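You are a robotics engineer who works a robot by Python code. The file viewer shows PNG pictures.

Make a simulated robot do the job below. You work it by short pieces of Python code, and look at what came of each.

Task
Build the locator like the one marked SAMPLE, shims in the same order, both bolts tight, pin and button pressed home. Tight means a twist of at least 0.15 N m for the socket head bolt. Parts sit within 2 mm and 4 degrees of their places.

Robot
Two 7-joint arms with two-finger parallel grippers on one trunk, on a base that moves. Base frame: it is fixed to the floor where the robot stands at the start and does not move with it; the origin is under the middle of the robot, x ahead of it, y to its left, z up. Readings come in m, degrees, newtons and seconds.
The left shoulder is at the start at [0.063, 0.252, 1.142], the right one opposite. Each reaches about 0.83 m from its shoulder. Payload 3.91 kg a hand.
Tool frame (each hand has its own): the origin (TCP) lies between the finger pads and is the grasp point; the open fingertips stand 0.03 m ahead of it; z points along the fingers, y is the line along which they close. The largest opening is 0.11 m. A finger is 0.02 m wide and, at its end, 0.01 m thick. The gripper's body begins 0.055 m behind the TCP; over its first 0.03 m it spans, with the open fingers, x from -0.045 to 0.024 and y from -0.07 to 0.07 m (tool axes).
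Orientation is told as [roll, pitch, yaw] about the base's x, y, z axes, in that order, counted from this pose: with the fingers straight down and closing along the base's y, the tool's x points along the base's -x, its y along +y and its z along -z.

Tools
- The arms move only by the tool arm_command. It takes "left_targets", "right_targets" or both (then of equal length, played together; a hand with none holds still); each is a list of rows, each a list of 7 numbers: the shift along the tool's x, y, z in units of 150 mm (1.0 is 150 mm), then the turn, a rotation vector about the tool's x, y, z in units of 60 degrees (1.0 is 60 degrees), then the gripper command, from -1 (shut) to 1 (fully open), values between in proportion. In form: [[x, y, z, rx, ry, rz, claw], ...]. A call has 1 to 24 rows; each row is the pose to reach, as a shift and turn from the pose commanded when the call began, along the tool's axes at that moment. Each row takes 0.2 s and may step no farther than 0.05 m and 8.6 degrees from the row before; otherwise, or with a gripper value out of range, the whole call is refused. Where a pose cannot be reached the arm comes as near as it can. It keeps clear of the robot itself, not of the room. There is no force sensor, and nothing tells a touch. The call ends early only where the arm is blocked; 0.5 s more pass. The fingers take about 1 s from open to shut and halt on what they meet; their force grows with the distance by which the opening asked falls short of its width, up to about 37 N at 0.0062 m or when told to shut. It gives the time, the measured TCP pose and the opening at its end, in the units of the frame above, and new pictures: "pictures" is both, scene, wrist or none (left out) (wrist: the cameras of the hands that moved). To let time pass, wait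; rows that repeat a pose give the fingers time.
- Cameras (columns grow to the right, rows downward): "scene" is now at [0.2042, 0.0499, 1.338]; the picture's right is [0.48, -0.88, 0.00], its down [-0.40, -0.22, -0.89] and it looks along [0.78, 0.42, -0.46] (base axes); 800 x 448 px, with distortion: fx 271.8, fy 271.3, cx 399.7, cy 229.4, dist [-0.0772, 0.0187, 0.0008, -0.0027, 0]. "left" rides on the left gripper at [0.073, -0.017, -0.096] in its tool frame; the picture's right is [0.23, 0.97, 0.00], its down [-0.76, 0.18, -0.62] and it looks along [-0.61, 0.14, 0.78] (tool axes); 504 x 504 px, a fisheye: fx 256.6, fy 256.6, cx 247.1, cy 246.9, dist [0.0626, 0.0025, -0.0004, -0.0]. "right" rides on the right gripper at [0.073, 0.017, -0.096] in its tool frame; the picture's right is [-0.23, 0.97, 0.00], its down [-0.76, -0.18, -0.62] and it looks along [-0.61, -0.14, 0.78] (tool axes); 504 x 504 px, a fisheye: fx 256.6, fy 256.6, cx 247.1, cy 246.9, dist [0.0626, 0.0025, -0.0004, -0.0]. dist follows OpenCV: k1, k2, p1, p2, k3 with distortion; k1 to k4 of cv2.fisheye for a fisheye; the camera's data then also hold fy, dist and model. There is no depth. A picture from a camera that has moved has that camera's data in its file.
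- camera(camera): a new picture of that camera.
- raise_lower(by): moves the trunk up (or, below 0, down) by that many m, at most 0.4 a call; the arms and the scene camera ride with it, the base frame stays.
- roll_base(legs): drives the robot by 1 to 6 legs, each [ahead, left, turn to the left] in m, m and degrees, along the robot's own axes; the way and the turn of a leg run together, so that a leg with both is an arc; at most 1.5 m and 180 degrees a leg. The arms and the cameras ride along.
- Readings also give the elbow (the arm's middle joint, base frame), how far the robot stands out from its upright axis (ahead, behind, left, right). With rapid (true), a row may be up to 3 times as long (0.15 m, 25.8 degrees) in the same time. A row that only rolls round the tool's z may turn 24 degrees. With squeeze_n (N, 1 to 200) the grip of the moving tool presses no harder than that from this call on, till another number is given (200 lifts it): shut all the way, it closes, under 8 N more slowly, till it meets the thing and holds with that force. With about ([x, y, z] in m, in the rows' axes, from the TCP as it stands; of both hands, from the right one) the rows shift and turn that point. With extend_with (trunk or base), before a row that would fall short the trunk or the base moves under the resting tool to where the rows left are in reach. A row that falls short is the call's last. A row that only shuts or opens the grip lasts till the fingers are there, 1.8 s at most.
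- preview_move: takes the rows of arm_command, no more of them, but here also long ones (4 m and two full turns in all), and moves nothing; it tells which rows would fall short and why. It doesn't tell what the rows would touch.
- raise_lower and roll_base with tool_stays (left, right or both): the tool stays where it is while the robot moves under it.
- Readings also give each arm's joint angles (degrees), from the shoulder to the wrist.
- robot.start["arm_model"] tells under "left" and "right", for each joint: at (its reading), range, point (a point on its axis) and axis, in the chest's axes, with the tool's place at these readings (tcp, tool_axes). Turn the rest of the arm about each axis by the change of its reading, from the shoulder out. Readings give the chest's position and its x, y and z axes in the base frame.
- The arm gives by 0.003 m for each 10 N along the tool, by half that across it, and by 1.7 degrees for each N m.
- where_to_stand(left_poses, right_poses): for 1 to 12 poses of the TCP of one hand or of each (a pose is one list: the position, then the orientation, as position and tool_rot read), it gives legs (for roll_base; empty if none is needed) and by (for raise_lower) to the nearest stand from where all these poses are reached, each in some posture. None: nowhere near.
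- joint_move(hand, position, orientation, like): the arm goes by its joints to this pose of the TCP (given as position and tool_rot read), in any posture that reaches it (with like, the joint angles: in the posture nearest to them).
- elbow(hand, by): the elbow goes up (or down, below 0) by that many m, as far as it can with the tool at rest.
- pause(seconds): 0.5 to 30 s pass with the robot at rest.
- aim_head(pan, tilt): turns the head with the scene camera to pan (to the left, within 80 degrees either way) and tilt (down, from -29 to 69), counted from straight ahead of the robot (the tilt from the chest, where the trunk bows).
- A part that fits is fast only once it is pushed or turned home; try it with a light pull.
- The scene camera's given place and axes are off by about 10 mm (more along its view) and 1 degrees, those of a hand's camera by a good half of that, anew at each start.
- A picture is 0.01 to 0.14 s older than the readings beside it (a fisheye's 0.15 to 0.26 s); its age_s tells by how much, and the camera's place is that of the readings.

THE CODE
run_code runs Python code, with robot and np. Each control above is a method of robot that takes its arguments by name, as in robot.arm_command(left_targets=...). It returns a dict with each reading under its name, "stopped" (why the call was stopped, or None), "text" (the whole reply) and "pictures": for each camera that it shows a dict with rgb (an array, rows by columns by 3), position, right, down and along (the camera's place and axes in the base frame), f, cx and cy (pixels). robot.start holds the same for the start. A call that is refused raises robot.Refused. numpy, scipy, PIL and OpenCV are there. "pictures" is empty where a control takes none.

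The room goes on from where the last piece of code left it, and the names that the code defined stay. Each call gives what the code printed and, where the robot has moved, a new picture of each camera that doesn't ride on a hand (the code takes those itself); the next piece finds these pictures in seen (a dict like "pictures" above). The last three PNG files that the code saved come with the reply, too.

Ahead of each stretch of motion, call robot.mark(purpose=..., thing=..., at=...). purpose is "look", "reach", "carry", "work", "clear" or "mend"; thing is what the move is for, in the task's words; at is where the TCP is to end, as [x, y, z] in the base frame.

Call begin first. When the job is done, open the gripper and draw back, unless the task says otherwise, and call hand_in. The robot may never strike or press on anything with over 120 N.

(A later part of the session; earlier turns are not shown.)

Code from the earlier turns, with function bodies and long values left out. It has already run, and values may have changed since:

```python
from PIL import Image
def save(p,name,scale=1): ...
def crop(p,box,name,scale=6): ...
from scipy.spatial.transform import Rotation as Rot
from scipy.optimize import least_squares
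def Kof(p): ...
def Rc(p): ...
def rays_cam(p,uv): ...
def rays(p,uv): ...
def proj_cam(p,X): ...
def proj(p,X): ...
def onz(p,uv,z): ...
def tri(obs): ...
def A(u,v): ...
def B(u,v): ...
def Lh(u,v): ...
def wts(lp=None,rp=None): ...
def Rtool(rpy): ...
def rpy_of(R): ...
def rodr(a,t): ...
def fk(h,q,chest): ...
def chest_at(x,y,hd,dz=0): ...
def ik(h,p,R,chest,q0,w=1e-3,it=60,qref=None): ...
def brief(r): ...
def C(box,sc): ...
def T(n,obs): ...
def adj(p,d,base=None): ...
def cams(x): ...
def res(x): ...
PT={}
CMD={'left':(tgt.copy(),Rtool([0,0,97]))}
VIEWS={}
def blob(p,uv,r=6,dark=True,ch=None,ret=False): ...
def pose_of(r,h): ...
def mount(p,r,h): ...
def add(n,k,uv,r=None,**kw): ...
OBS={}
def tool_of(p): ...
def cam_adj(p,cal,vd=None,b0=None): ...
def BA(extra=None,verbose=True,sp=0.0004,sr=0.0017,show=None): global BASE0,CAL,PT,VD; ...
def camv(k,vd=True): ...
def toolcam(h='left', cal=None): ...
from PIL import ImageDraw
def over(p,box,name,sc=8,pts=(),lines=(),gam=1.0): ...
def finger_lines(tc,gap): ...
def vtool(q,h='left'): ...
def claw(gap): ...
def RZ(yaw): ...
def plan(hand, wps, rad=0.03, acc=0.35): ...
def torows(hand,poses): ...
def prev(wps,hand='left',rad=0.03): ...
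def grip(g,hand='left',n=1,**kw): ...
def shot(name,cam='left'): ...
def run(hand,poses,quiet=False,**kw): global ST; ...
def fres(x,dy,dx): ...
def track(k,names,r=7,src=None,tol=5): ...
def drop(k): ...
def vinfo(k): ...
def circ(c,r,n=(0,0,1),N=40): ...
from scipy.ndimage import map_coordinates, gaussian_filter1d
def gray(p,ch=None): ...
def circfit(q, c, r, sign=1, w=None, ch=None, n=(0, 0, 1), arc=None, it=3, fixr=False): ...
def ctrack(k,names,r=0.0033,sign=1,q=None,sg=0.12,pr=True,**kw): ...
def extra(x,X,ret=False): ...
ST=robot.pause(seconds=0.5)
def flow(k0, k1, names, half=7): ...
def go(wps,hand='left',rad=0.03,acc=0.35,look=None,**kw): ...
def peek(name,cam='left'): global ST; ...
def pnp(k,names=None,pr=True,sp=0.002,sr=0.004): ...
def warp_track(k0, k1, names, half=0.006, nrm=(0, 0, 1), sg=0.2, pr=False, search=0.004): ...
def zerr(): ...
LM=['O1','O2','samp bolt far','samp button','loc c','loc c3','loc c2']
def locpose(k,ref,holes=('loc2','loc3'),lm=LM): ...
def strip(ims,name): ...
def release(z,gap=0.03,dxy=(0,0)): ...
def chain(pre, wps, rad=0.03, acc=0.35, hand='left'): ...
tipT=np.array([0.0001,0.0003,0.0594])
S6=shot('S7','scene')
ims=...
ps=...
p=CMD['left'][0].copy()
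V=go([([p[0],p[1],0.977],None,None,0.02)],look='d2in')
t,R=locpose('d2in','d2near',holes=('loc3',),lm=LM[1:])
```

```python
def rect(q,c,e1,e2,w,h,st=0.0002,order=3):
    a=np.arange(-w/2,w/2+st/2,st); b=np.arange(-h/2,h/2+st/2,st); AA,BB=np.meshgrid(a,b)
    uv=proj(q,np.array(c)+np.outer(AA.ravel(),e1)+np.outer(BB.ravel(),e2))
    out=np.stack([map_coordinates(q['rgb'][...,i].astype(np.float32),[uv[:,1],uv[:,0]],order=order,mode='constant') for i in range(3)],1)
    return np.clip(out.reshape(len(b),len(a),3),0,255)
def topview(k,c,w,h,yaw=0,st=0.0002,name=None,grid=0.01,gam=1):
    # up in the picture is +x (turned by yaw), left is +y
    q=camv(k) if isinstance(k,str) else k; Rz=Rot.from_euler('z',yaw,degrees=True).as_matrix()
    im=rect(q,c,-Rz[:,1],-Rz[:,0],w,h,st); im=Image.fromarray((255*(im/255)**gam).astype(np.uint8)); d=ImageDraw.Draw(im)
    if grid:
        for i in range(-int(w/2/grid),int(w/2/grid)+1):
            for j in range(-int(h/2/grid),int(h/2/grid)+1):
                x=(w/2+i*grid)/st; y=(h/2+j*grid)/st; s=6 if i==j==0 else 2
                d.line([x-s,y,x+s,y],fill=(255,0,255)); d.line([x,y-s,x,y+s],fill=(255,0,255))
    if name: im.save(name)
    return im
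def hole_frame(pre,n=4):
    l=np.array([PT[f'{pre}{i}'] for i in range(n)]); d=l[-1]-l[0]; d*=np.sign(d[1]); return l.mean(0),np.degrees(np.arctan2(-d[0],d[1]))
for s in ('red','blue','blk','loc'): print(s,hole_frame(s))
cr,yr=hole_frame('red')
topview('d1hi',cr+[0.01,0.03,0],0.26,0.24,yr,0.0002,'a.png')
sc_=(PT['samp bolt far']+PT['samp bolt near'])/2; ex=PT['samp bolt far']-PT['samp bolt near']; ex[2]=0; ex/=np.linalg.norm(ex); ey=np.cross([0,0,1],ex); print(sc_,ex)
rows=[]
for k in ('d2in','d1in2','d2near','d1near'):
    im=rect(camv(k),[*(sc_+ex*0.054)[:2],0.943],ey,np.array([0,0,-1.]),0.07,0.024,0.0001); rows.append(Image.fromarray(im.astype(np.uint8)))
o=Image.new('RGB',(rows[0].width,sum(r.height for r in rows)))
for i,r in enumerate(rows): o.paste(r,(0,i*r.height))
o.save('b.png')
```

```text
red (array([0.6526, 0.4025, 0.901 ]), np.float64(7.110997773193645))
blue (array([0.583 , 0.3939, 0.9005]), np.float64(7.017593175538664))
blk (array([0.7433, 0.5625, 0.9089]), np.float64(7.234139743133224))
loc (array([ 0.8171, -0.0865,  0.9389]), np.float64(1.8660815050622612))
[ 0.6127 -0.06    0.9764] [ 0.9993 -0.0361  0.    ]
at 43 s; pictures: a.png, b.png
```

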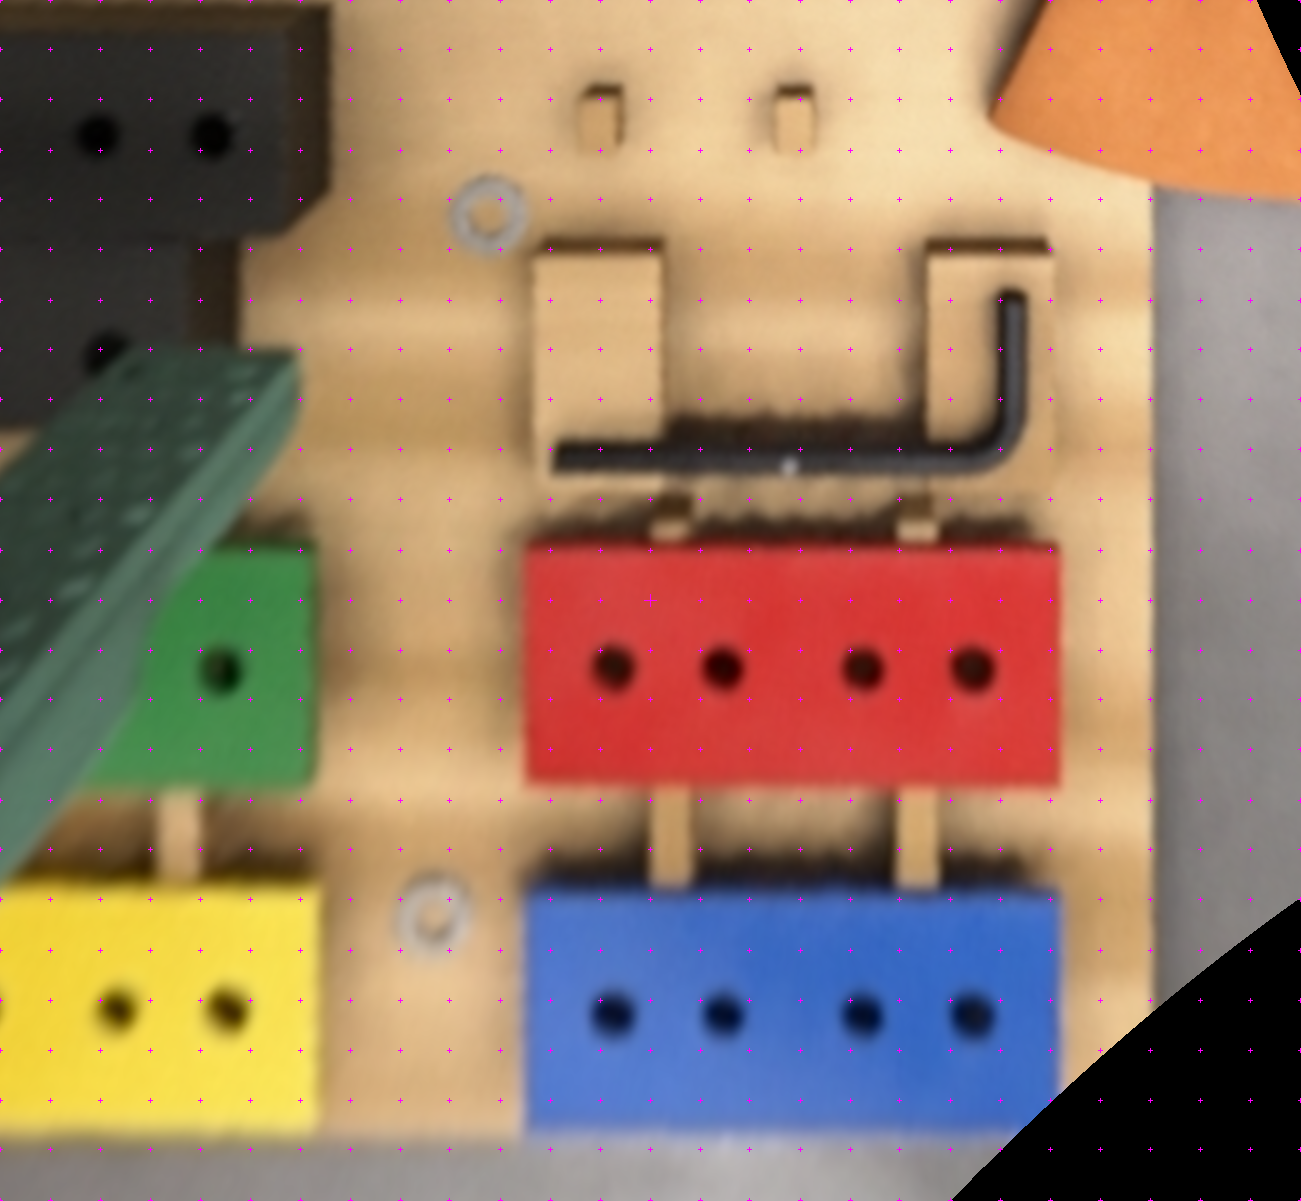

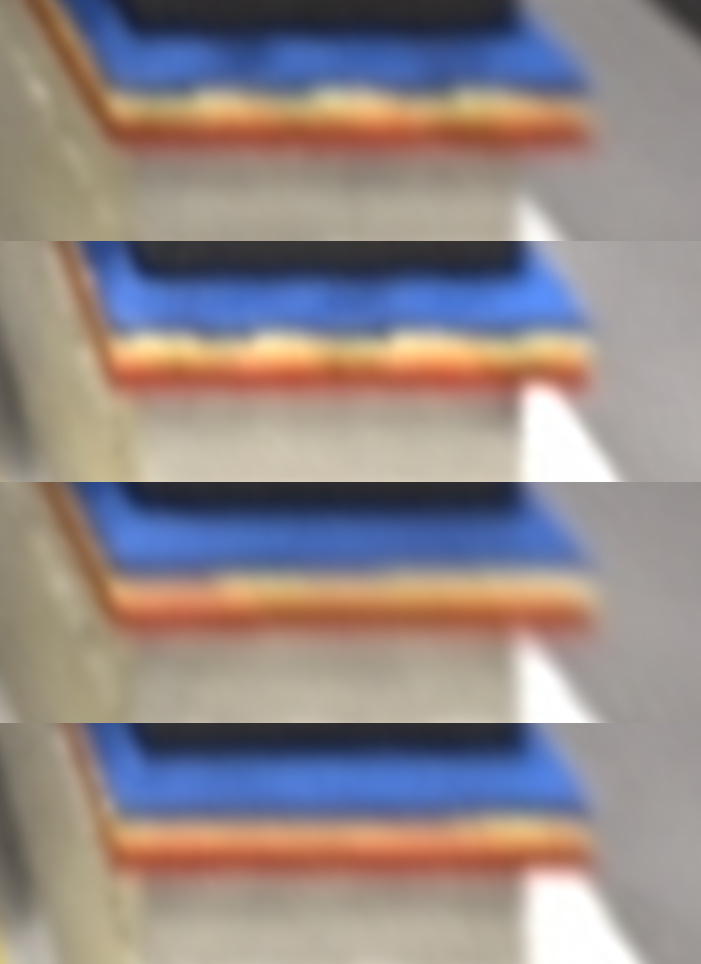

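```python
p=CMD['left'][0].copy()
robot.mark(purpose='clear',thing='second dowel',at=[p[0],p[1],1.02])
run('left',release(0.9828,0.052))
V=peek('dows'); t,R=locpose('dows','d2in',holes=('loc3',),lm=LM[1:])
q=camv('dows'); ZD=0.9705
over(V,(215,150,305,290),'a.png',9,lines=[proj(q,circ([*PT[f'loc{i}'][:2],ZD],0.0036)) for i in (1,2)]+[proj(q,circ(PT[f'loc{i}'],0.004)) for i in range(4)])
BIAS_T=np.array([0.0004,0.0001,-0.0009])
cr,yr=hole_frame('red')
gz=cr[2]-0.0055+0.03
tg=np.array([cr[0],cr[1],gz])-BIAS_T
robot.mark(purpose='reach',thing='red shim',at=list(tg))
w=[([p[0],p[1],1.035],None,None,0.12),([tg[0],tg[1],1.01],RZ(90+yr),None,0.23),(tg+[0,0,0.016],None,None,0.1)]
prev(w,rad=[0.025,0.05])
V=go(w,rad=[0.025,0.05],look='redhi')
save(V,'b.png',2)
```

```text
t=43.8 n=2 cmd=[ 0.8176 -0.1009  0.9828] err_mm=[ 0.2 -0.5  0. ] rot=[-0.   0.1  0. ] gap=0.0518 q=[118.0, 16.6, -84.7, 67.6, -91.2, 95.7, -14.5] chz=1.1434  
miss loc c2 0.66
dows pnp [ 1.05  0.62 -1.04] [-0.01  0.12 -0.01] n 6 rms px 0.14 sd [0.09 0.17 0.28]
dows vision [ 0.8179 -0.1011  0.9815] [ 0.207   0.0675 91.8806] vis-cmd mm [ 0.35 -0.18 -1.29] rot [-0.07  0.2  -0.12]
19 rows
every row is in reach
t=48.6 n=19 cmd=[0.6522 0.4024 0.9424] err_mm=[0.3 0.4 0.8] rot=[-0.11  0.09 -0.21] gap=0.0518 q=[115.3, 113.2, -90.3, 131.6, -90.5, 88.5, -42.0] chz=1.1472
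at 49 s; pictures: scene, a.png, b.png
```

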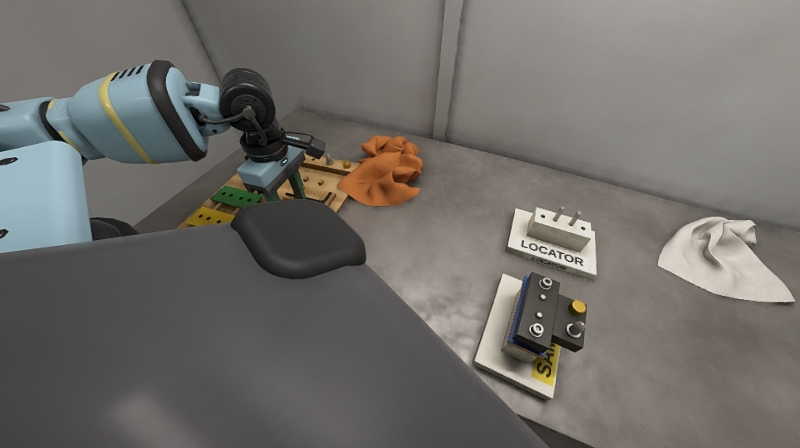

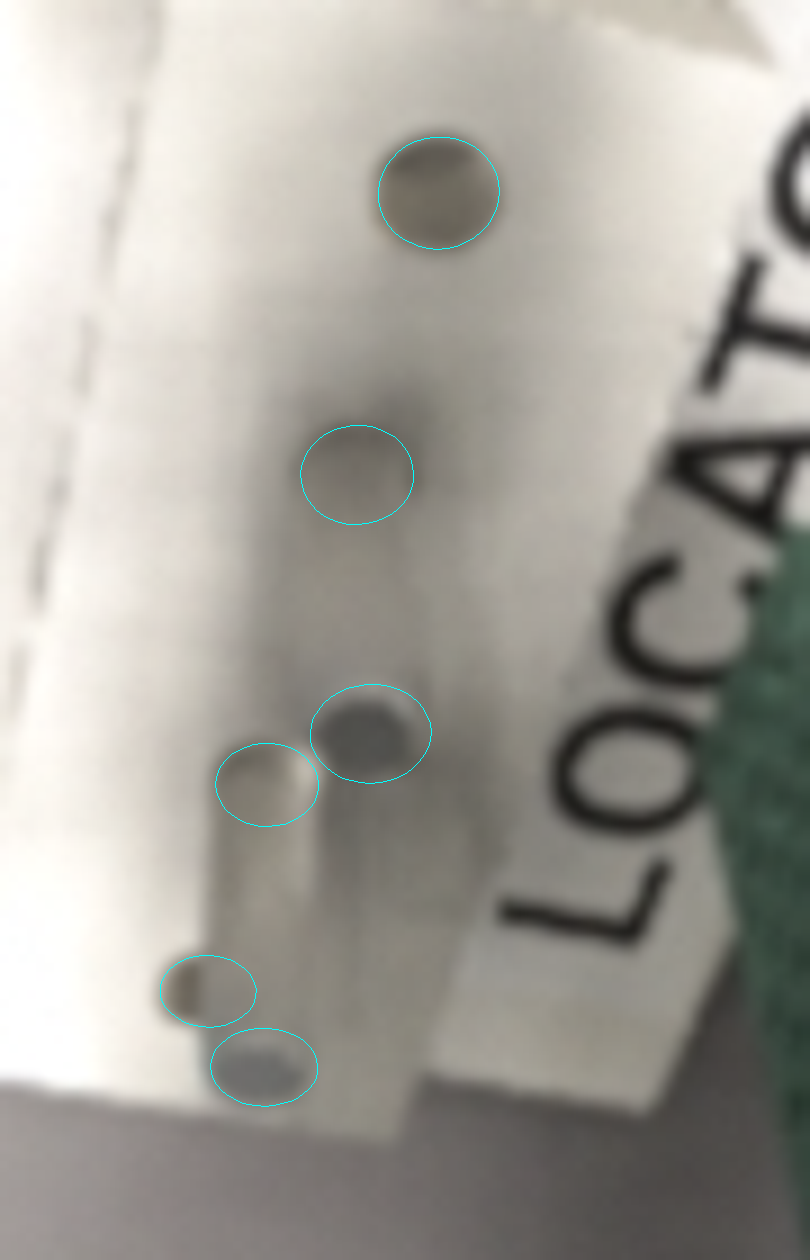

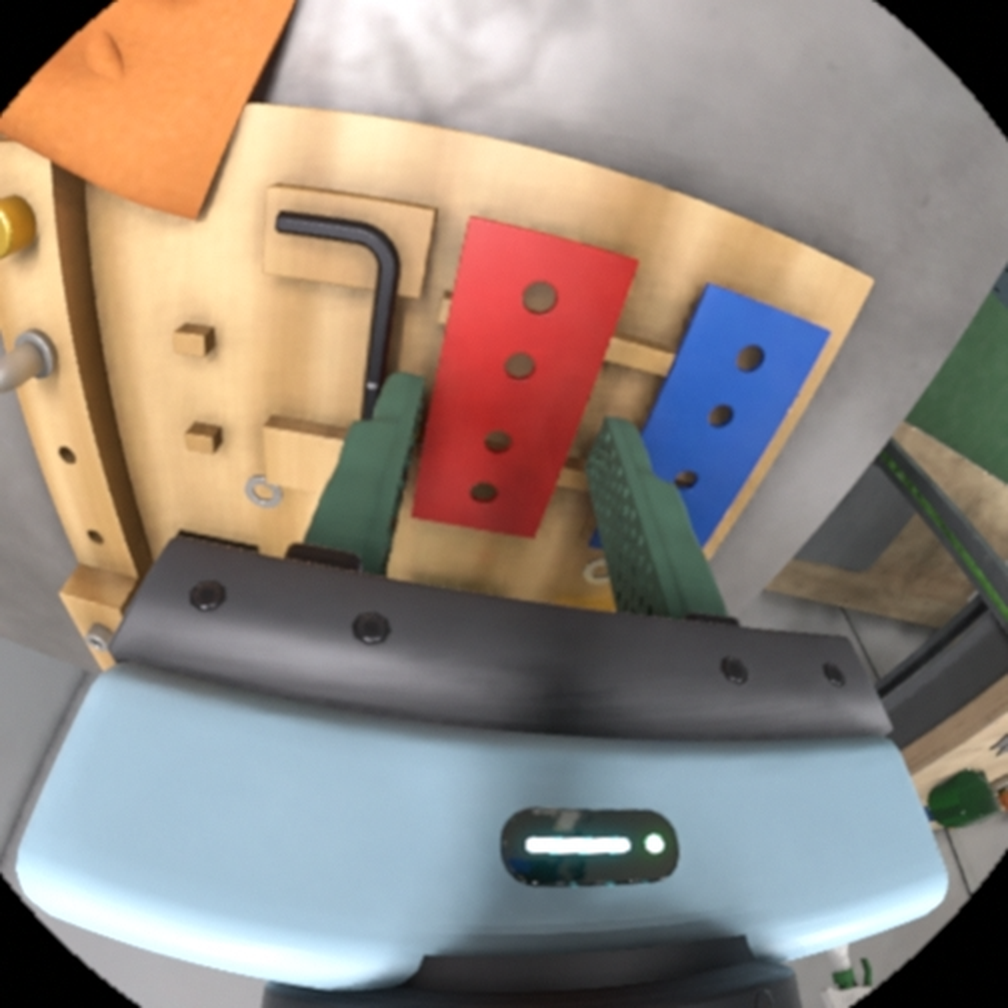

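```python
q=camv('dows'); fa=C((215,150),9)
DT={1:onz(q,fa(259,1072),ZD)[0],2:onz(q,fa(364,736),ZD)[0]}
print(DT[1]-PT['loc1'],DT[2]-PT['loc2'])
ctrack('redhi',['red0','red1','red2','red3'],r=0.0042,ch=(1,-1,0),sg=0.15)
ctrack('redhi',['blue0','blue1'],r=0.0042,ch=(-1,0,1),sg=0.15)
ctrack('redhi',['dowel1 base'],r=0.0042,sg=0.2)
warp_track('d2g','redhi',['washer A'],half=0.008,pr=True)
pnp('redhi'); t,R=vinfo('redhi')
for i in range(4): print(R.T@(PT[f'red{i}']-t))
```

```text
[0.0002 0.0005 0.0316] [0.0004 0.0002 0.0316]
redhi red0 shift mm [ 0.32 -0.43  0.  ] dia 9.38 res 0.05
redhi red1 shift mm [ 0.45 -0.47  0.  ] dia 8.39 res 0.11
redhi red2 shift mm [ 0.58 -0.46  0.  ] dia 8.3 res 0.08
redhi red3 shift mm [ 0.74 -0.2   0.  ] dia 8.51 res 0.18
redhi blue0 shift mm [ 0.53 -0.4   0.  ] dia 8.78 res 0.11
redhi blue1 shift mm [ 0.52 -0.31  0.  ] dia 8.11 res 0.13
redhi dowel1 base shift mm [-0.99 -1.55  0.  ] dia 8.18 res 0.06
miss washer A 0.25
redhi pnp [-0.6   0.3   0.45] [-0.08 -0.3  -0.01] n 7 rms px 0.2 sd [0.11 0.13 0.14]
redhi vision [0.652  0.4024 0.9428] [-0.2928  0.1257 96.8237] vis-cmd mm [-0.11  0.01  0.42] rot [-0.09 -0.31 -0.29]
[ 0.0359 -0.0005  0.0417]
[ 0.0139 -0.0004  0.0419]
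[-0.0141 -0.0002  0.0418]
[-0.0361 -0.0001  0.0419]
at 49 s; pictures: none, as the robot has not moved
```

```python
p=CMD['left'][0].copy()
V=go([(p+[0.0002,0,-0.0172],RZ(90+yr+0.25),None,0.04)])
grip(-1)
V=peek('redg')
ctrack('redg',['red0','red1','red2'],r=0.0042,ch=(1,-1,0),sg=0.15)
ctrack('redg',['blue0','blue1'],r=0.0042,ch=(-1,0,1),sg=0.15)
save(V,'a.png',2)
```

```text
t=50.0 n=3 cmd=[0.6524 0.4024 0.9252] err_mm=[ 0.9 -0.3  0.9] rot=[0.09 0.11 0.04] gap=0.0518 q=[113.7, 112.8, -92.7, 131.2, -92.6, 85.3, -41.4] chz=1.1472  
t=50.9 n=1 cmd=[0.6524 0.4024 0.9252] err_mm=[ 0.8 -0.4  1. ] rot=[0.09 0.11 0.04] gap=0.0478 q=[113.7, 112.8, -92.7, 131.3, -92.6, 85.3, -41.4] chz=1.1472  
redg red0 shift mm [0.15 0.05 0.  ] dia 9.44 res 0.06
redg red1 shift mm [0.28 0.21 0.  ] dia 8.66 res 0.04
redg red2 shift mm [0.19 0.18 0.  ] dia 8.39 res 0.1
redg blue0 shift mm [-0.72  0.1   0.  ] dia 8.93 res 0.07
redg blue1 shift mm [-0.84  0.16  0.  ] dia 8.16 res 0.09
at 51 s; pictures: scene, a.png
```

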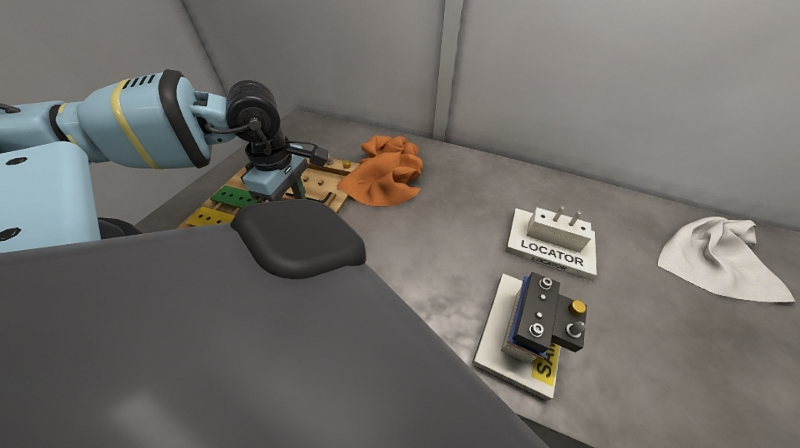

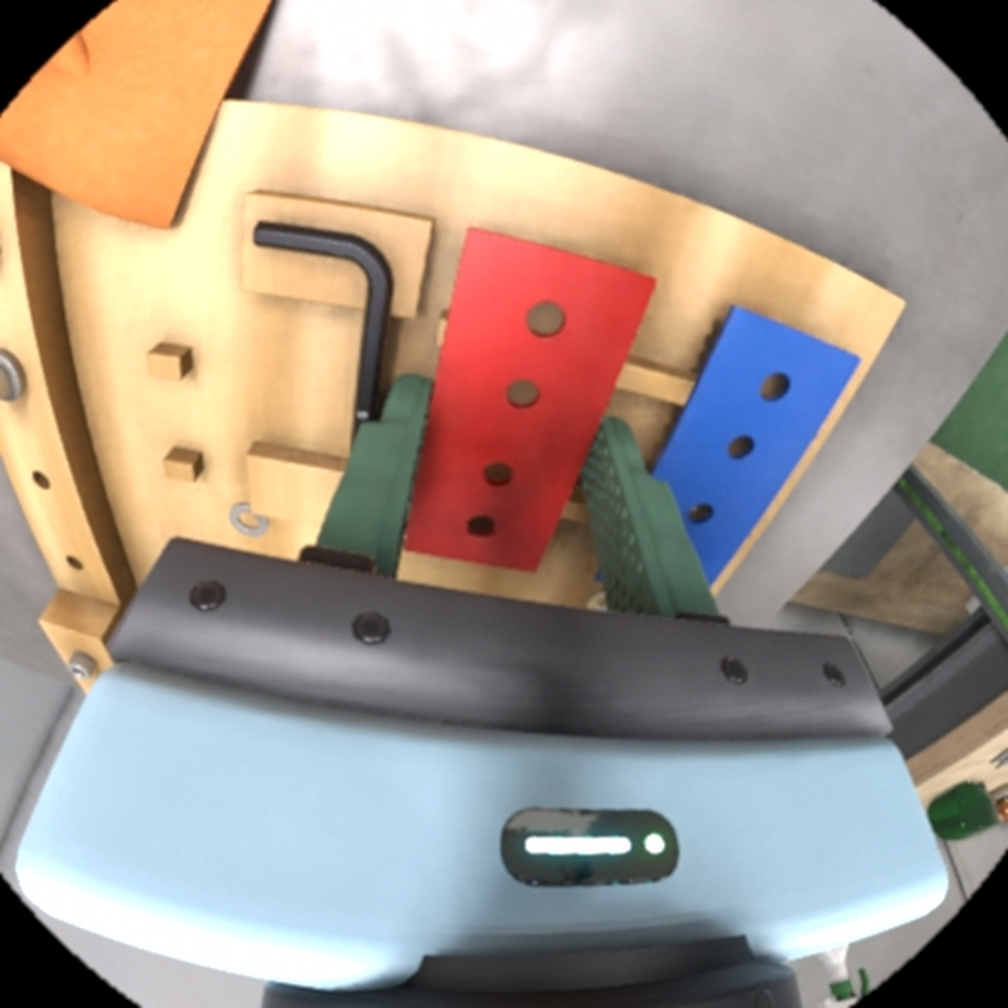

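```python
for i in range(3): OBS[f'red{i}'].pop('redg',None)
HX=np.array([0.036,0.014,-0.014,-0.036])
def inhand(k,z0,ch,sign=1,r=0.0042,x0=0,idx=(0,1,2,3),pr=True,model=None):
    q=toolcam(); q['rgb']=VIEWS[k]['rgb']; uv=[];M=[]
    model=np.c_[HX,np.zeros(4),np.zeros(4)] if model is None else model
    for i in idx:
        o=circfit(q,model[i]+[x0,0.0003,z0],r,sign,ch=ch,w=0.002)
        if o is None: continue
        uv.append(proj(q,o[0])[0]); M.append(model[i])
        if pr: print('  hole',i,np.round(o[0]*1000,2),'dia',round(o[1]*2000,2),'res',round(o[2],2))
    uv=np.array(uv); M=np.array(M)
    def f(x):
        X=M@Rot.from_rotvec(x[3:]).as_matrix().T+x[:3]
        return np.r_[(proj(q,X)-uv).ravel()/0.15,(x[2]-z0)/0.0005,x[3:5]/0.008]
    so=least_squares(f,[x0,0,z0,0,0,0],x_scale=1e-3)
    print('in hand mm',np.round(so.x[:3]*1000,2),'deg',np.round(np.degrees(so.x[3:]),2),'rms',np.round(0.15*np.sqrt(np.mean(so.fun[:-3]**2)),2))
    return so.x[:3],Rot.from_rotvec(so.x[3:]).as_matrix()
ph,Rh=inhand('redg',0.0245,(1,-1,0))
cl,yl=hole_frame('loc'); DC=(DT[1]+DT[2])/2; print(DC,yl)
BIAS_L=np.array([0.0004,0.0001,-0.001])
def place_pose(ph,Rh,c,yaw,bias):
    Rp=RZ(90+yaw); R=Rp@Rh.T; return np.array(c)-R@ph-bias,R
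tg,Rg=place_pose(ph,np.eye(3),[DC[0],DC[1],ZD+0.0085],yl,BIAS_L)
robot.mark(purpose='carry',thing='red shim',at=[tg[0],tg[1],0.968])
p=CMD['left'][0]
w=[(p+[0,0,0.02],None,None,0.08),(p+[0,0,0.11],None,None,0.15),([tg[0],tg[1],1.045],Rg,None,0.23),(tg,None,None,0.08)]
V=go(w,rad=[0,0.06,0.03],look='redloc')
ph,Rh=inhand('redloc',ph[2],(1,-1,0))
save(V,'a.png',2)
```

```text
hole 0 [35.6   0.06 24.5 ] dia 9.46 res 0.06
  hole 1 [13.53 -0.16 24.5 ] dia 8.67 res 0.04
  hole 2 [-14.53  -0.2   24.5 ] dia 8.39 res 0.1
  hole 3 [-36.83  -0.42  24.5 ] dia 8.91 res 0.1
in hand mm [-0.42 -0.21 24.33] deg [ 0.   -0.32  0.4 ] rms 0.08
[ 0.8174 -0.0862  0.9705] 1.8660815050622612
t=55.8 n=20 cmd=[ 0.8168 -0.0867  1.0043] err_mm=[ 0.4 -2.6  0.6] rot=[ 0.01 -0.2   0.13] gap=0.0478 q=[118.2, 18.8, -81.7, 70.4, -91.9, 98.6, -13.9] chz=1.1459  
  hole 0 [35.65  0.07 24.33] dia 9.48 res 0.05
  hole 1 [13.56  0.   24.33] dia 8.72 res 0.13
  hole 2 [-14.2   -0.    24.33] dia 8.21 res 0.15
  hole 3 [-36.47  -0.33  24.33] dia 9.48 res 0.12
in hand mm [-0.4  -0.05 24.4 ] deg [ 0.   -0.06  0.27] rms 0.14
at 56 s; pictures: scene, a.png
```

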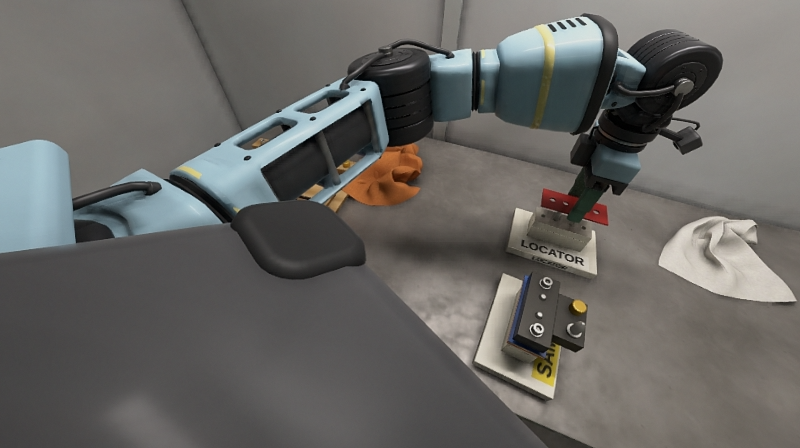

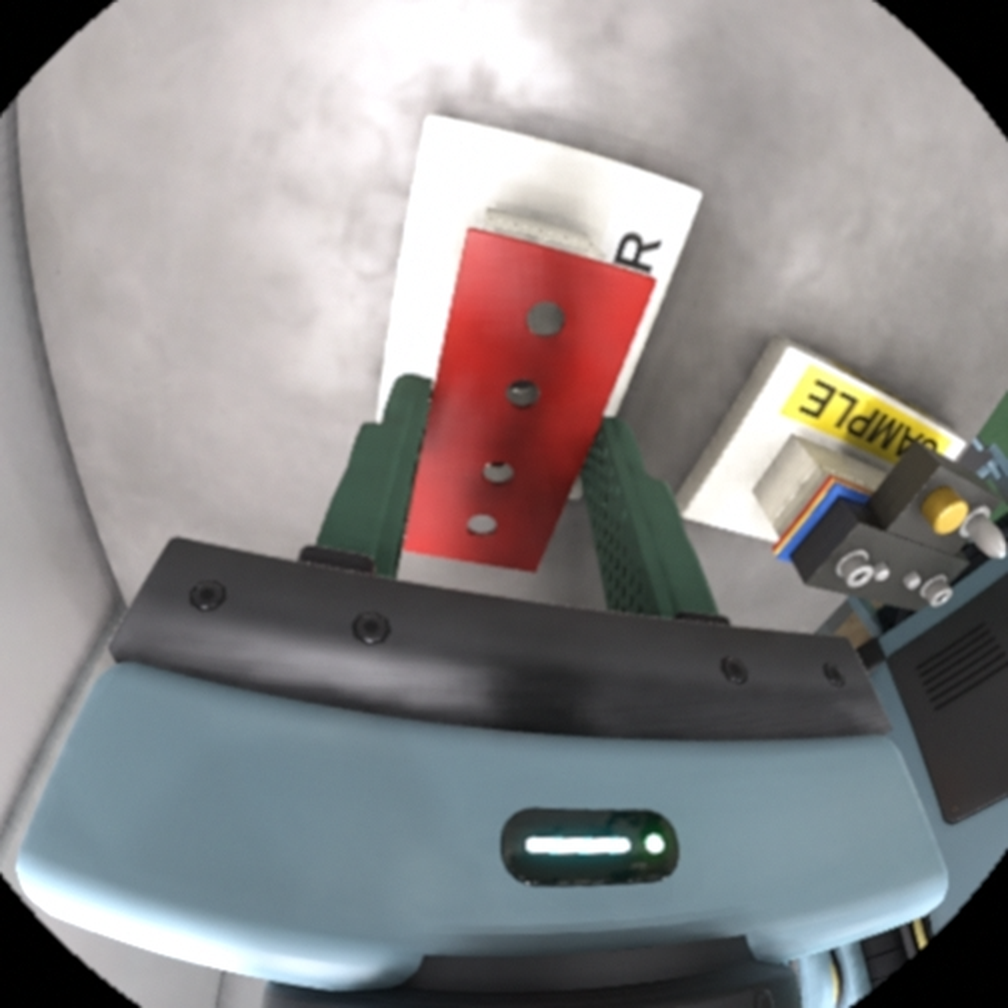

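```python
q=camv('redloc'); zp=PT['O2'][2]
for n,uv in [('mR',(638,248)),('mE',(818,398)),('mL',(845,408)),('mP',(868,420))]:
    PT[n]=onz(q,Lh(*uv),zp)[0]
LM2=['loc c','loc c3','mE','mL','mP','samp bolt far','samp bolt near','samp button','samp plate2']
def locpose2(k,ref='d2near',lm=LM2,extra_=()):
    warp_track(ref,k,lm); 
    if extra_: warp_track(ref,k,extra_,half=0.004)
    pnp(k); return vinfo(k)
t,R=locpose2('redloc',extra_=['mR'])
def shim_err(t,R,ph,Rh):
    h=[t+R@(ph+Rh@[x,0,0]) for x in (-0.014,0.014)]
    e=[DT[1]-h[0],DT[2]-h[1]]; print('dowel-hole mm',np.round(e[0]*1000,2),np.round(e[1]*1000,2)); return (e[0]+e[1])/2
e=shim_err(t,R,ph,Rh)
q=camv('redloc')
over(V,(225,170,295,260),'a.png',13,lines=[proj(q,circ(DT[i],0.0027)) for i in (1,2)],gam=0.8)
```

```text
redloc pnp [ 0.19  0.15 -0.19] [-0.07  0.03 -0.08] n 10 rms px 0.11 sd [0.2 0.2 0.3]
redloc vision [ 0.8173 -0.0874  1.0038] [-0.1471  0.0968 91.9027] vis-cmd mm [ 0.43 -0.73 -0.51] rot [-0.09 -0.15  0.04]
dowel-hole mm [-0.03  1.04 -8.92] [ 0.15  0.74 -8.93]
at 56 s; pictures: a.png
```

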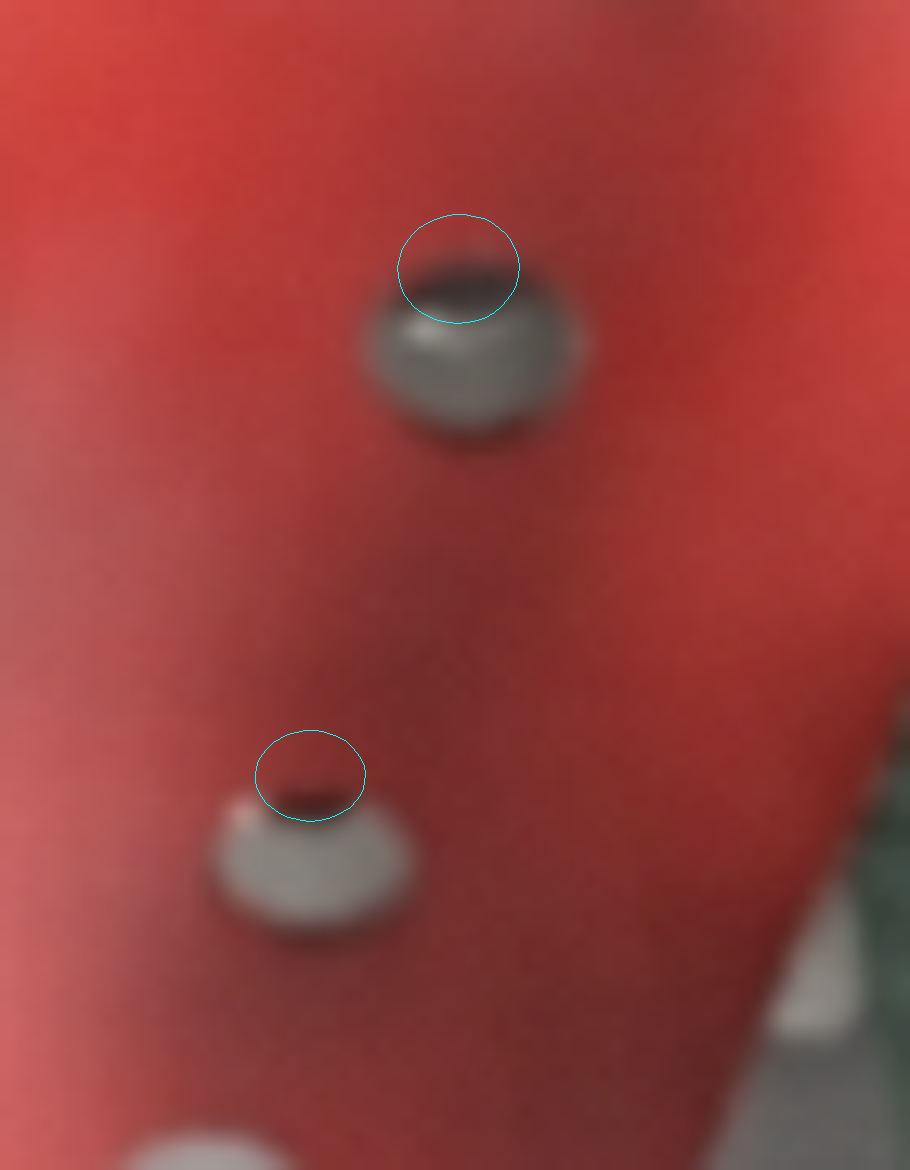

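```python
p=CMD['left'][0]+[0.0,0.0008,0]
go([(p-[0,0,0.003],None,None,0.02),(p-[0,0,0.0135],None,None,0.02)],rad=0)
print(zerr())
if zerr()<0.002:
    V=go([([p[0],p[1],0.9675],None,None,0.03)],look='redin')
else: V=peek('redin')
t,R=locpose2('redin',ref='d2in',lm=['loc c','loc c3','mE','mL','mP','samp button','samp plate2'])
ph2,Rh2=inhand('redin',ph[2],(1,-1,0),idx=(0,3)); print('shim top',t+R@ph2)
save(V,'a.png',2)
```

```text
t=57.6 n=4 cmd=[ 0.8168 -0.0859  0.9908] err_mm=[-0.6 -0.   0.8] rot=[-0.09 -0.2   0.13] gap=0.0478 q=[117.0, 19.3, -82.1, 71.1, -92.6, 97.5, -13.7] chz=1.1459  
0.0007663012497086674
t=58.7 n=4 cmd=[ 0.8168 -0.0859  0.9675] err_mm=[ 0.1 -0.1 -0.3] rot=[-0.09 -0.2   0.13] gap=0.0478 q=[114.9, 19.6, -83.0, 71.6, -93.9, 95.3, -13.6] chz=1.1458  
redin pnp [ 0.2  -0.64 -0.13] [-0.03  0.06 -0.04] n 7 rms px 0.34 sd [0.18 0.16 0.31]
redin vision [ 0.8176 -0.0859  0.9667] [-0.1808  0.0514 91.9687] vis-cmd mm [ 0.72 -0.02 -0.84] rot [-0.05 -0.18  0.1 ]
  hole 0 [35.62  0.04 24.4 ] dia 9.6 res 0.07
  hole 3 [-36.38  -0.06  24.4 ] dia 9.47 res 0.19
in hand mm [-0.38 -0.01 24.4 ] deg [ 0.   -0.    0.08] rms 0.0
shim top [ 0.8176 -0.0856  0.9423]
at 59 s; pictures: scene, a.png
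```

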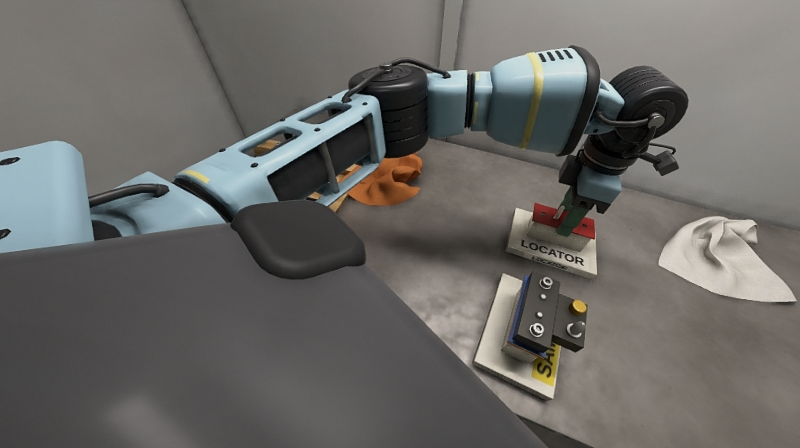

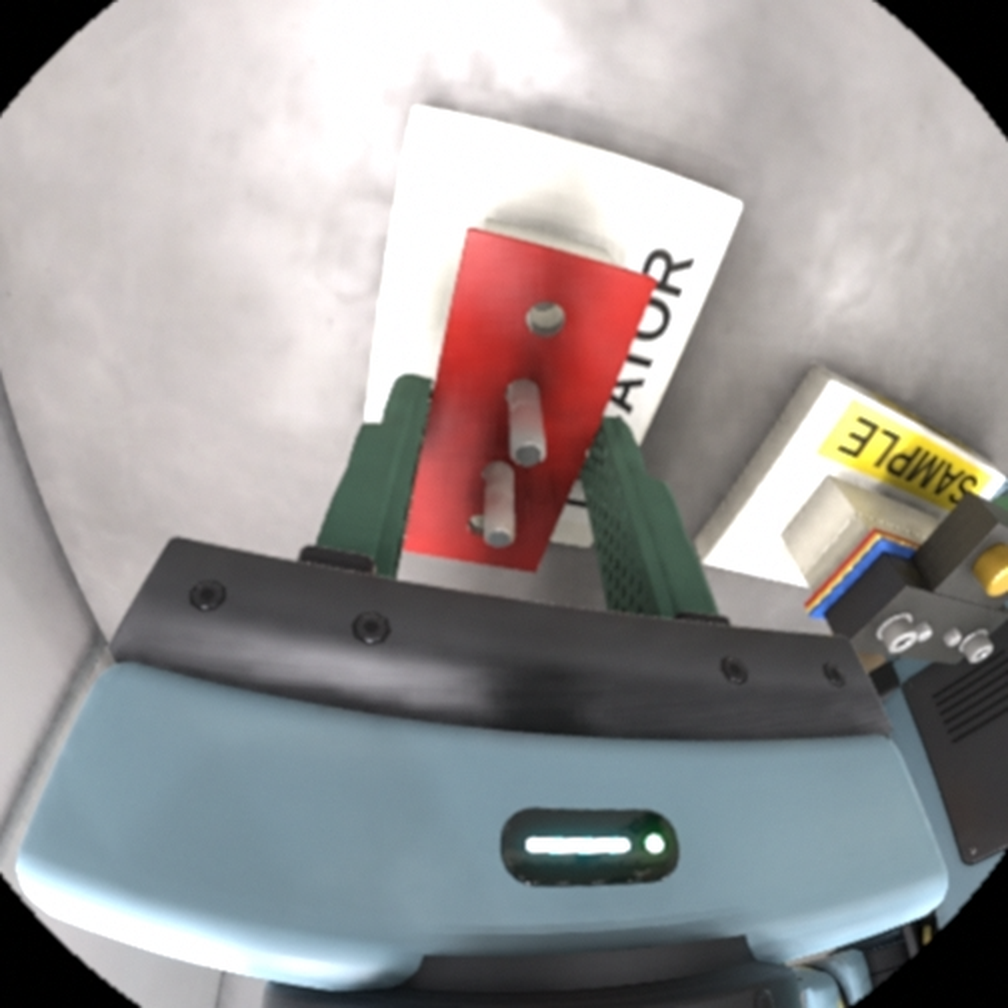

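```python
p=CMD['left'][0].copy()+[-0.0004,-0.0007,0]
robot.mark(purpose='clear',thing='red shim',at=[p[0],p[1],1.02])
run('left',release(0.9667,0.054,(-0.0004,-0.0007)))
V=peek('redon'); t,R=locpose2('redon',ref='redin',lm=['loc c','loc c3','mE','mL','mP','samp plate2','mR'])
over(V,(215,140,305,290),'a.png',9,lines=[proj(camv('redon'),circ(DT[i],0.0027)) for i in (1,2)]+[proj(camv('redon'),circ(PT['loc3']+[0,0,0.0025],0.0047))])
cy_=(PT['yel1']+PT['yel2'])/2; print(PT['yel0'],PT['yel1'],PT['yel2'])
tg=np.array([cy_[0],cy_[1],cy_[2]-0.0045+0.03])
robot.mark(purpose='reach',thing='yellow shim',at=list(tg))
w=[([p[0],p[1],1.03],None,None,0.12),([tg[0],tg[1],1.0],RZ(90+yr),None,0.23),(tg+[0,0,0.014],None,None,0.1)]
prev(w,rad=[0.025,0.05])
```

```text
t=60.0 n=2 cmd=[ 0.8164 -0.0866  0.9667] err_mm=[1.  0.4 0.4] rot=[-0.09 -0.3   0.13] gap=0.0546 q=[114.8, 19.6, -83.0, 71.8, -94.0, 95.3, -13.5] chz=1.1459  
miss samp plate2 0.97
redon pnp [ 1.37 -0.08  0.53] [-0.07  0.05  0.03] n 6 rms px 0.08 sd [0.17 0.27 0.37]
redon vision [ 0.8167 -0.0864  0.9661] [-0.2444  0.119  91.9371] vis-cmd mm [ 0.31  0.24 -0.62] rot [-0.11 -0.25  0.07]
[0.5688 0.507  0.8996] [0.5661 0.5289 0.8997] [0.5628 0.5568 0.8997]
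22 rows
every row is in reach
at 61 s; pictures: scene, a.png
```

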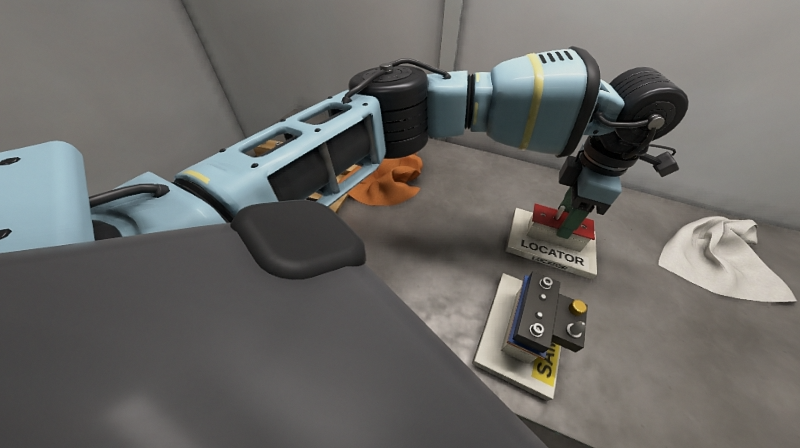

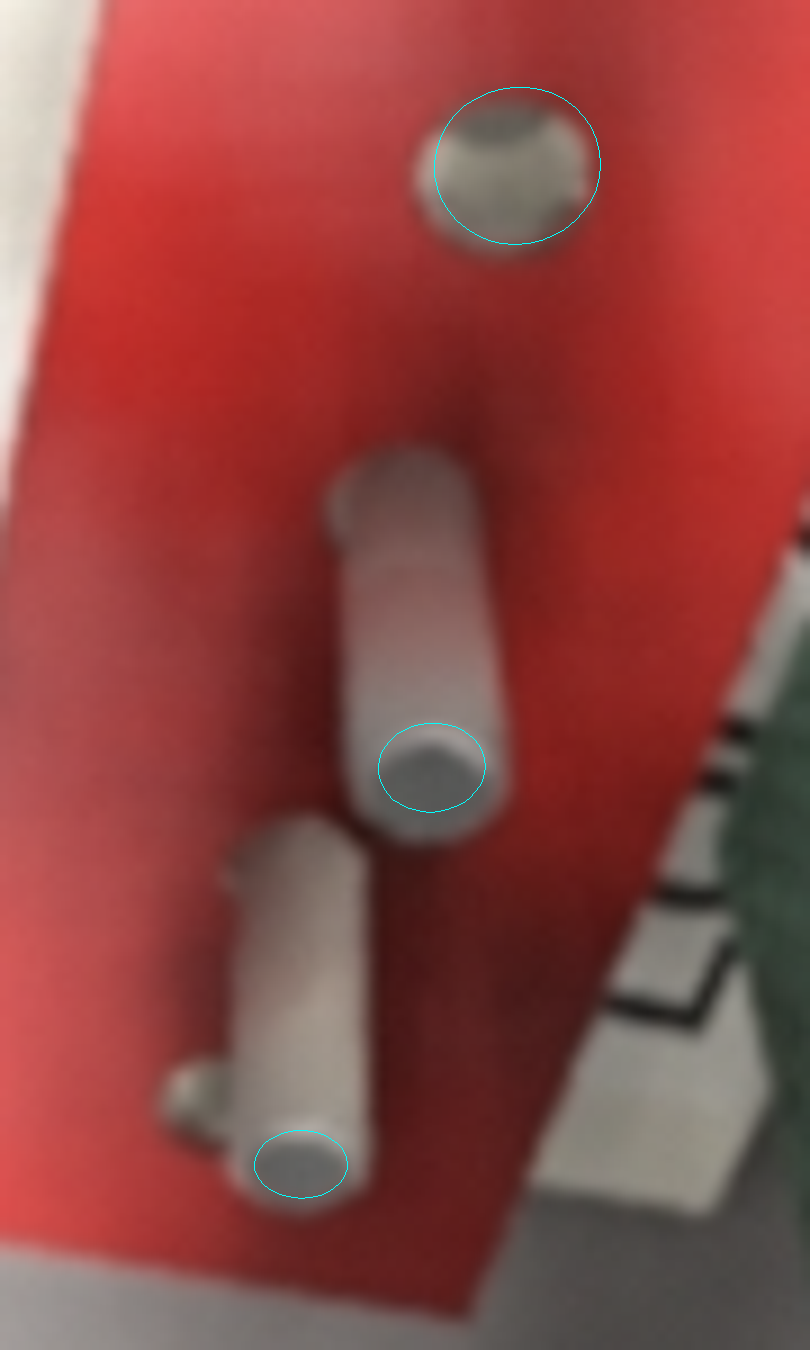

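```python
q=camv('redon'); fa=C((215,140),9)
D1=onz(q,fa(301,1166),0.9708)[0]; D2=onz(q,fa(430,779),0.9708)[0]; print(D1-PT['loc1'],D2-PT['loc2'])
DT={1:(DT[1]+D1)/2,2:(DT[2]+D2)/2}
V=go(w,rad=[0.025,0.05],look='yelhi')
ctrack('yelhi',['yel0','yel1','yel2'],r=0.0042,ch=(1,0,-1),sg=0.15)
ctrack('yelhi',['green0','green1'],r=0.0042,ch=(-1,1,0),sg=0.15)
ctrack('yelhi',['blue3','blue2'],r=0.0042,ch=(-1,0,1),sg=0.15)
ctrack('yelhi',['blk0','blk4','blk5'],r=0.0042,sg=0.25)
pnp('yelhi'); t,R=vinfo('yelhi')
for i in range(3): print(R.T@(PT[f'yel{i}']-t))
save(V,'a.png',2)
```

```text
[0.0003 0.0003 0.0319] [0.0003 0.0007 0.0319]
t=65.4 n=22 cmd=[0.5645 0.5428 0.9392] err_mm=[ 0.7 -0.7 -0.2] rot=[ 0.01 -0.1   0.09] gap=0.0546 q=[116.5, 138.5, -91.5, 124.8, -90.7, 88.5, -73.8] chz=1.146  
yelhi yel0 shift mm [ 0.97 -0.35  0.  ] dia 9.21 res 0.06
yelhi yel1 shift mm [ 0.95 -0.21  0.  ] dia 8.65 res 0.09
yelhi yel2 shift mm [ 0.88 -0.29  0.  ] dia 8.36 res 0.06
yelhi green0 shift mm [ 1.2  -0.41  0.  ] dia 9.17 res 0.13
yelhi green1 shift mm [1.39 0.21 0.  ] dia 8.93 res 0.09
yelhi blue3 shift mm [ 0.76 -0.87  0.  ] dia 9.25 res 0.05
yelhi blue2 shift mm [0.32 0.22 0.  ] dia 12.44 res 0.33
yelhi blk0 shift mm [-0.11  0.23  0.  ] dia 4.44 res 0.22
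yelhi blk4 shift mm [ 1.71 -0.24  0.  ] dia 10.16 res 0.08
yelhi blk5 shift mm [ 1.6  -0.28  0.  ] dia 9.94 res 0.11
yelhi pnp [-0.98  0.4  -0.49] [0.05 0.07 0.09] n 10 rms px 0.75 sd [0.09 0.11 0.17]
yelhi vision [0.5649 0.5423 0.939 ] [ 0.0523 -0.0116 97.2865] vis-cmd mm [ 0.45 -0.51 -0.12] rot [0.   0.05 0.18]
[0.0355 0.0006 0.0394]
[0.0135 0.0005 0.0394]
[-0.0146  0.0002  0.0394]
at 66 s; pictures: scene, a.png
```

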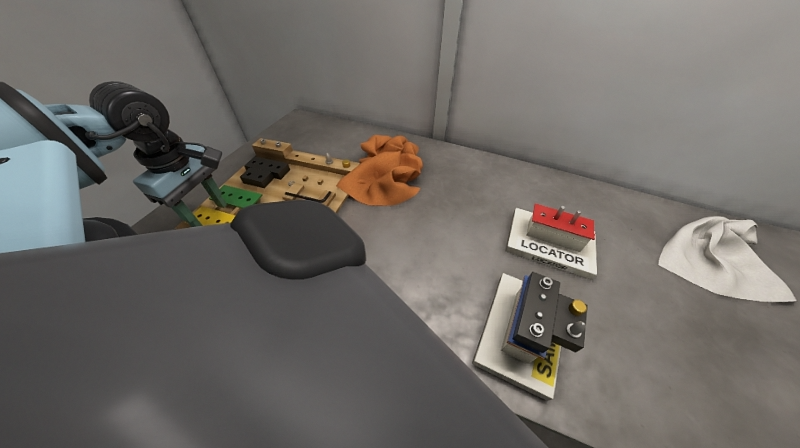

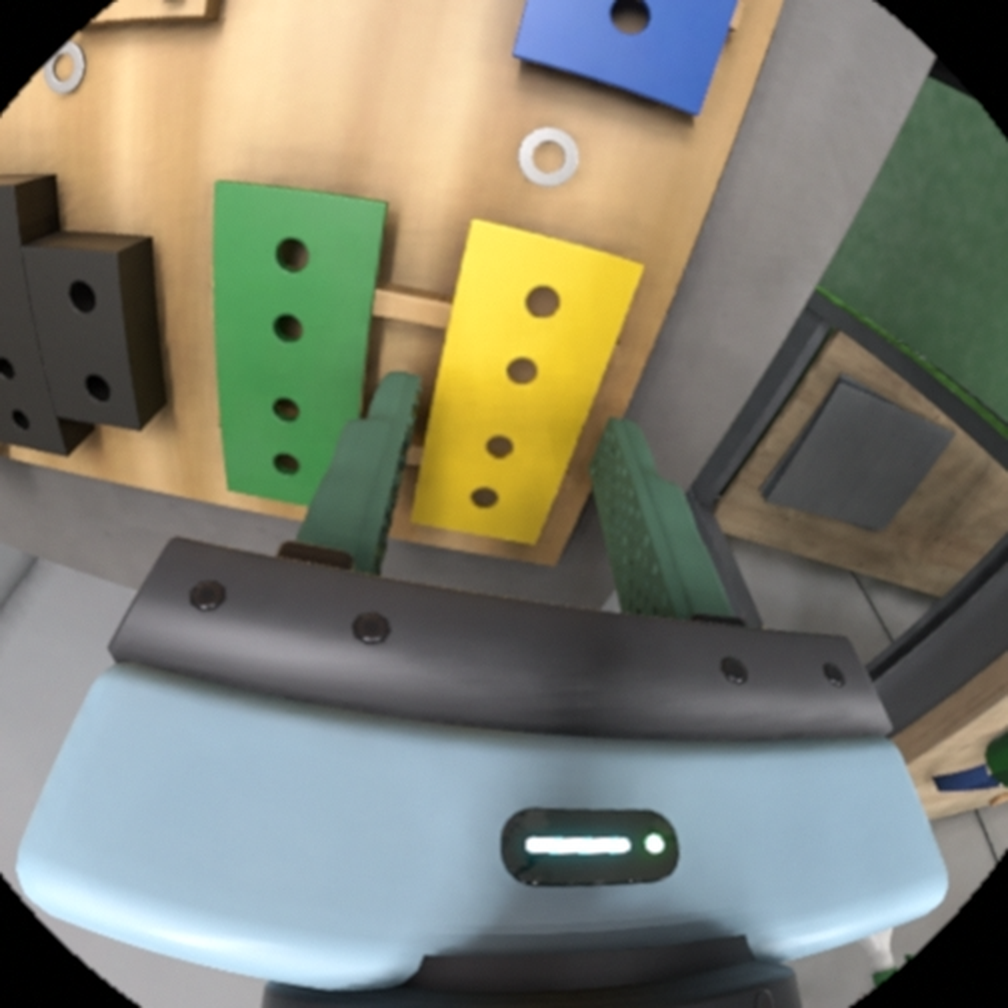

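```python
OBS['blue2'].pop('yelhi'); OBS['blk0'].pop('yelhi')
p=CMD['left'][0].copy()
go([(p+[-0.0004,0.0004,-0.0138],None,None,0.04)])
grip(-1)
assert ST['left_finger_gap']>0.044
DC=(DT[1]+DT[2])/2; ZD=0.9708
tg,Rg=place_pose(np.array([0,0,0.0256]),np.eye(3),[DC[0],DC[1],ZD+0.007],yl,np.array([0.0004,-0.0004,-0.0006]))
robot.mark(purpose='carry',thing='yellow shim',at=[tg[0],tg[1],0.972])
p=CMD['left'][0]
w=[(p+[0,0,0.02],None,None,0.08),(p+[0,0,0.10],None,None,0.15),([tg[0],tg[1],1.045],Rg,None,0.23),(tg,None,None,0.08)]
V=go(w,rad=[0,0.06,0.03],look='yelloc')
ph,Rh=inhand('yelloc',0.0256,(1,0,-1))
t,R=locpose2('yelloc',extra_=['mR']); e=shim_err(t,R,ph,Rh)
q=camv('yelloc')
over(V,(225,170,295,260),'a.png',11,lines=[proj(q,circ(DT[i],0.0027)) for i in (1,2)],gam=0.8); save(V,'b.png',1.5)
```

```text
t=66.6 n=2 cmd=[0.5641 0.5432 0.9254] err_mm=[ 0.7 -1.7  0.3] rot=[ 0.03 -0.2   0.19] gap=0.0546 q=[116.5, 138.4, -94.1, 124.7, -92.2, 86.3, -73.7] chz=1.146  
t=67.5 n=1 cmd=[0.5641 0.5432 0.9254] err_mm=[ 0.7 -1.7  0.3] rot=[ 0.03 -0.2   0.19] gap=0.0474 q=[116.5, 138.4, -94.0, 124.7, -92.2, 86.3, -73.7] chz=1.146  
t=72.5 n=23 cmd=[ 0.817  -0.0857  1.004 ] err_mm=[ 0.2 -0.1 -1. ] rot=[ 0.21 -0.19  0.23] gap=0.0474 q=[118.1, 19.0, -82.3, 70.4, -91.7, 98.3, -13.9] chz=1.147  
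  hole 0 [35.66  0.1  25.6 ] dia 9.33 res 0.08
  hole 1 [13.81 -0.21 25.6 ] dia 8.54 res 0.12
  hole 2 [-13.75  -0.5   25.6 ] dia 8.08 res 0.15
  hole 3 [-36.17  -0.5   25.6 ] dia 9.39 res 0.06
in hand mm [-0.46 -0.18 26.18] deg [ 0.   -0.02  0.53] rms 0.19
yelloc pnp [-0.6   0.92 -0.02] [-0.05  0.04  0.01] n 10 rms px 0.14 sd [0.19 0.2  0.3 ]
yelloc vision [ 0.8174 -0.086   1.0027] [-0.1153 -0.0601 91.9801] vis-cmd mm [ 0.32 -0.32 -1.34] rot [ 0.06 -0.11  0.11]
dowel-hole mm [-0.24 -0.59 -5.85] [-0.01 -0.56 -5.81]
at 73 s; pictures: scene, a.png, b.png
```

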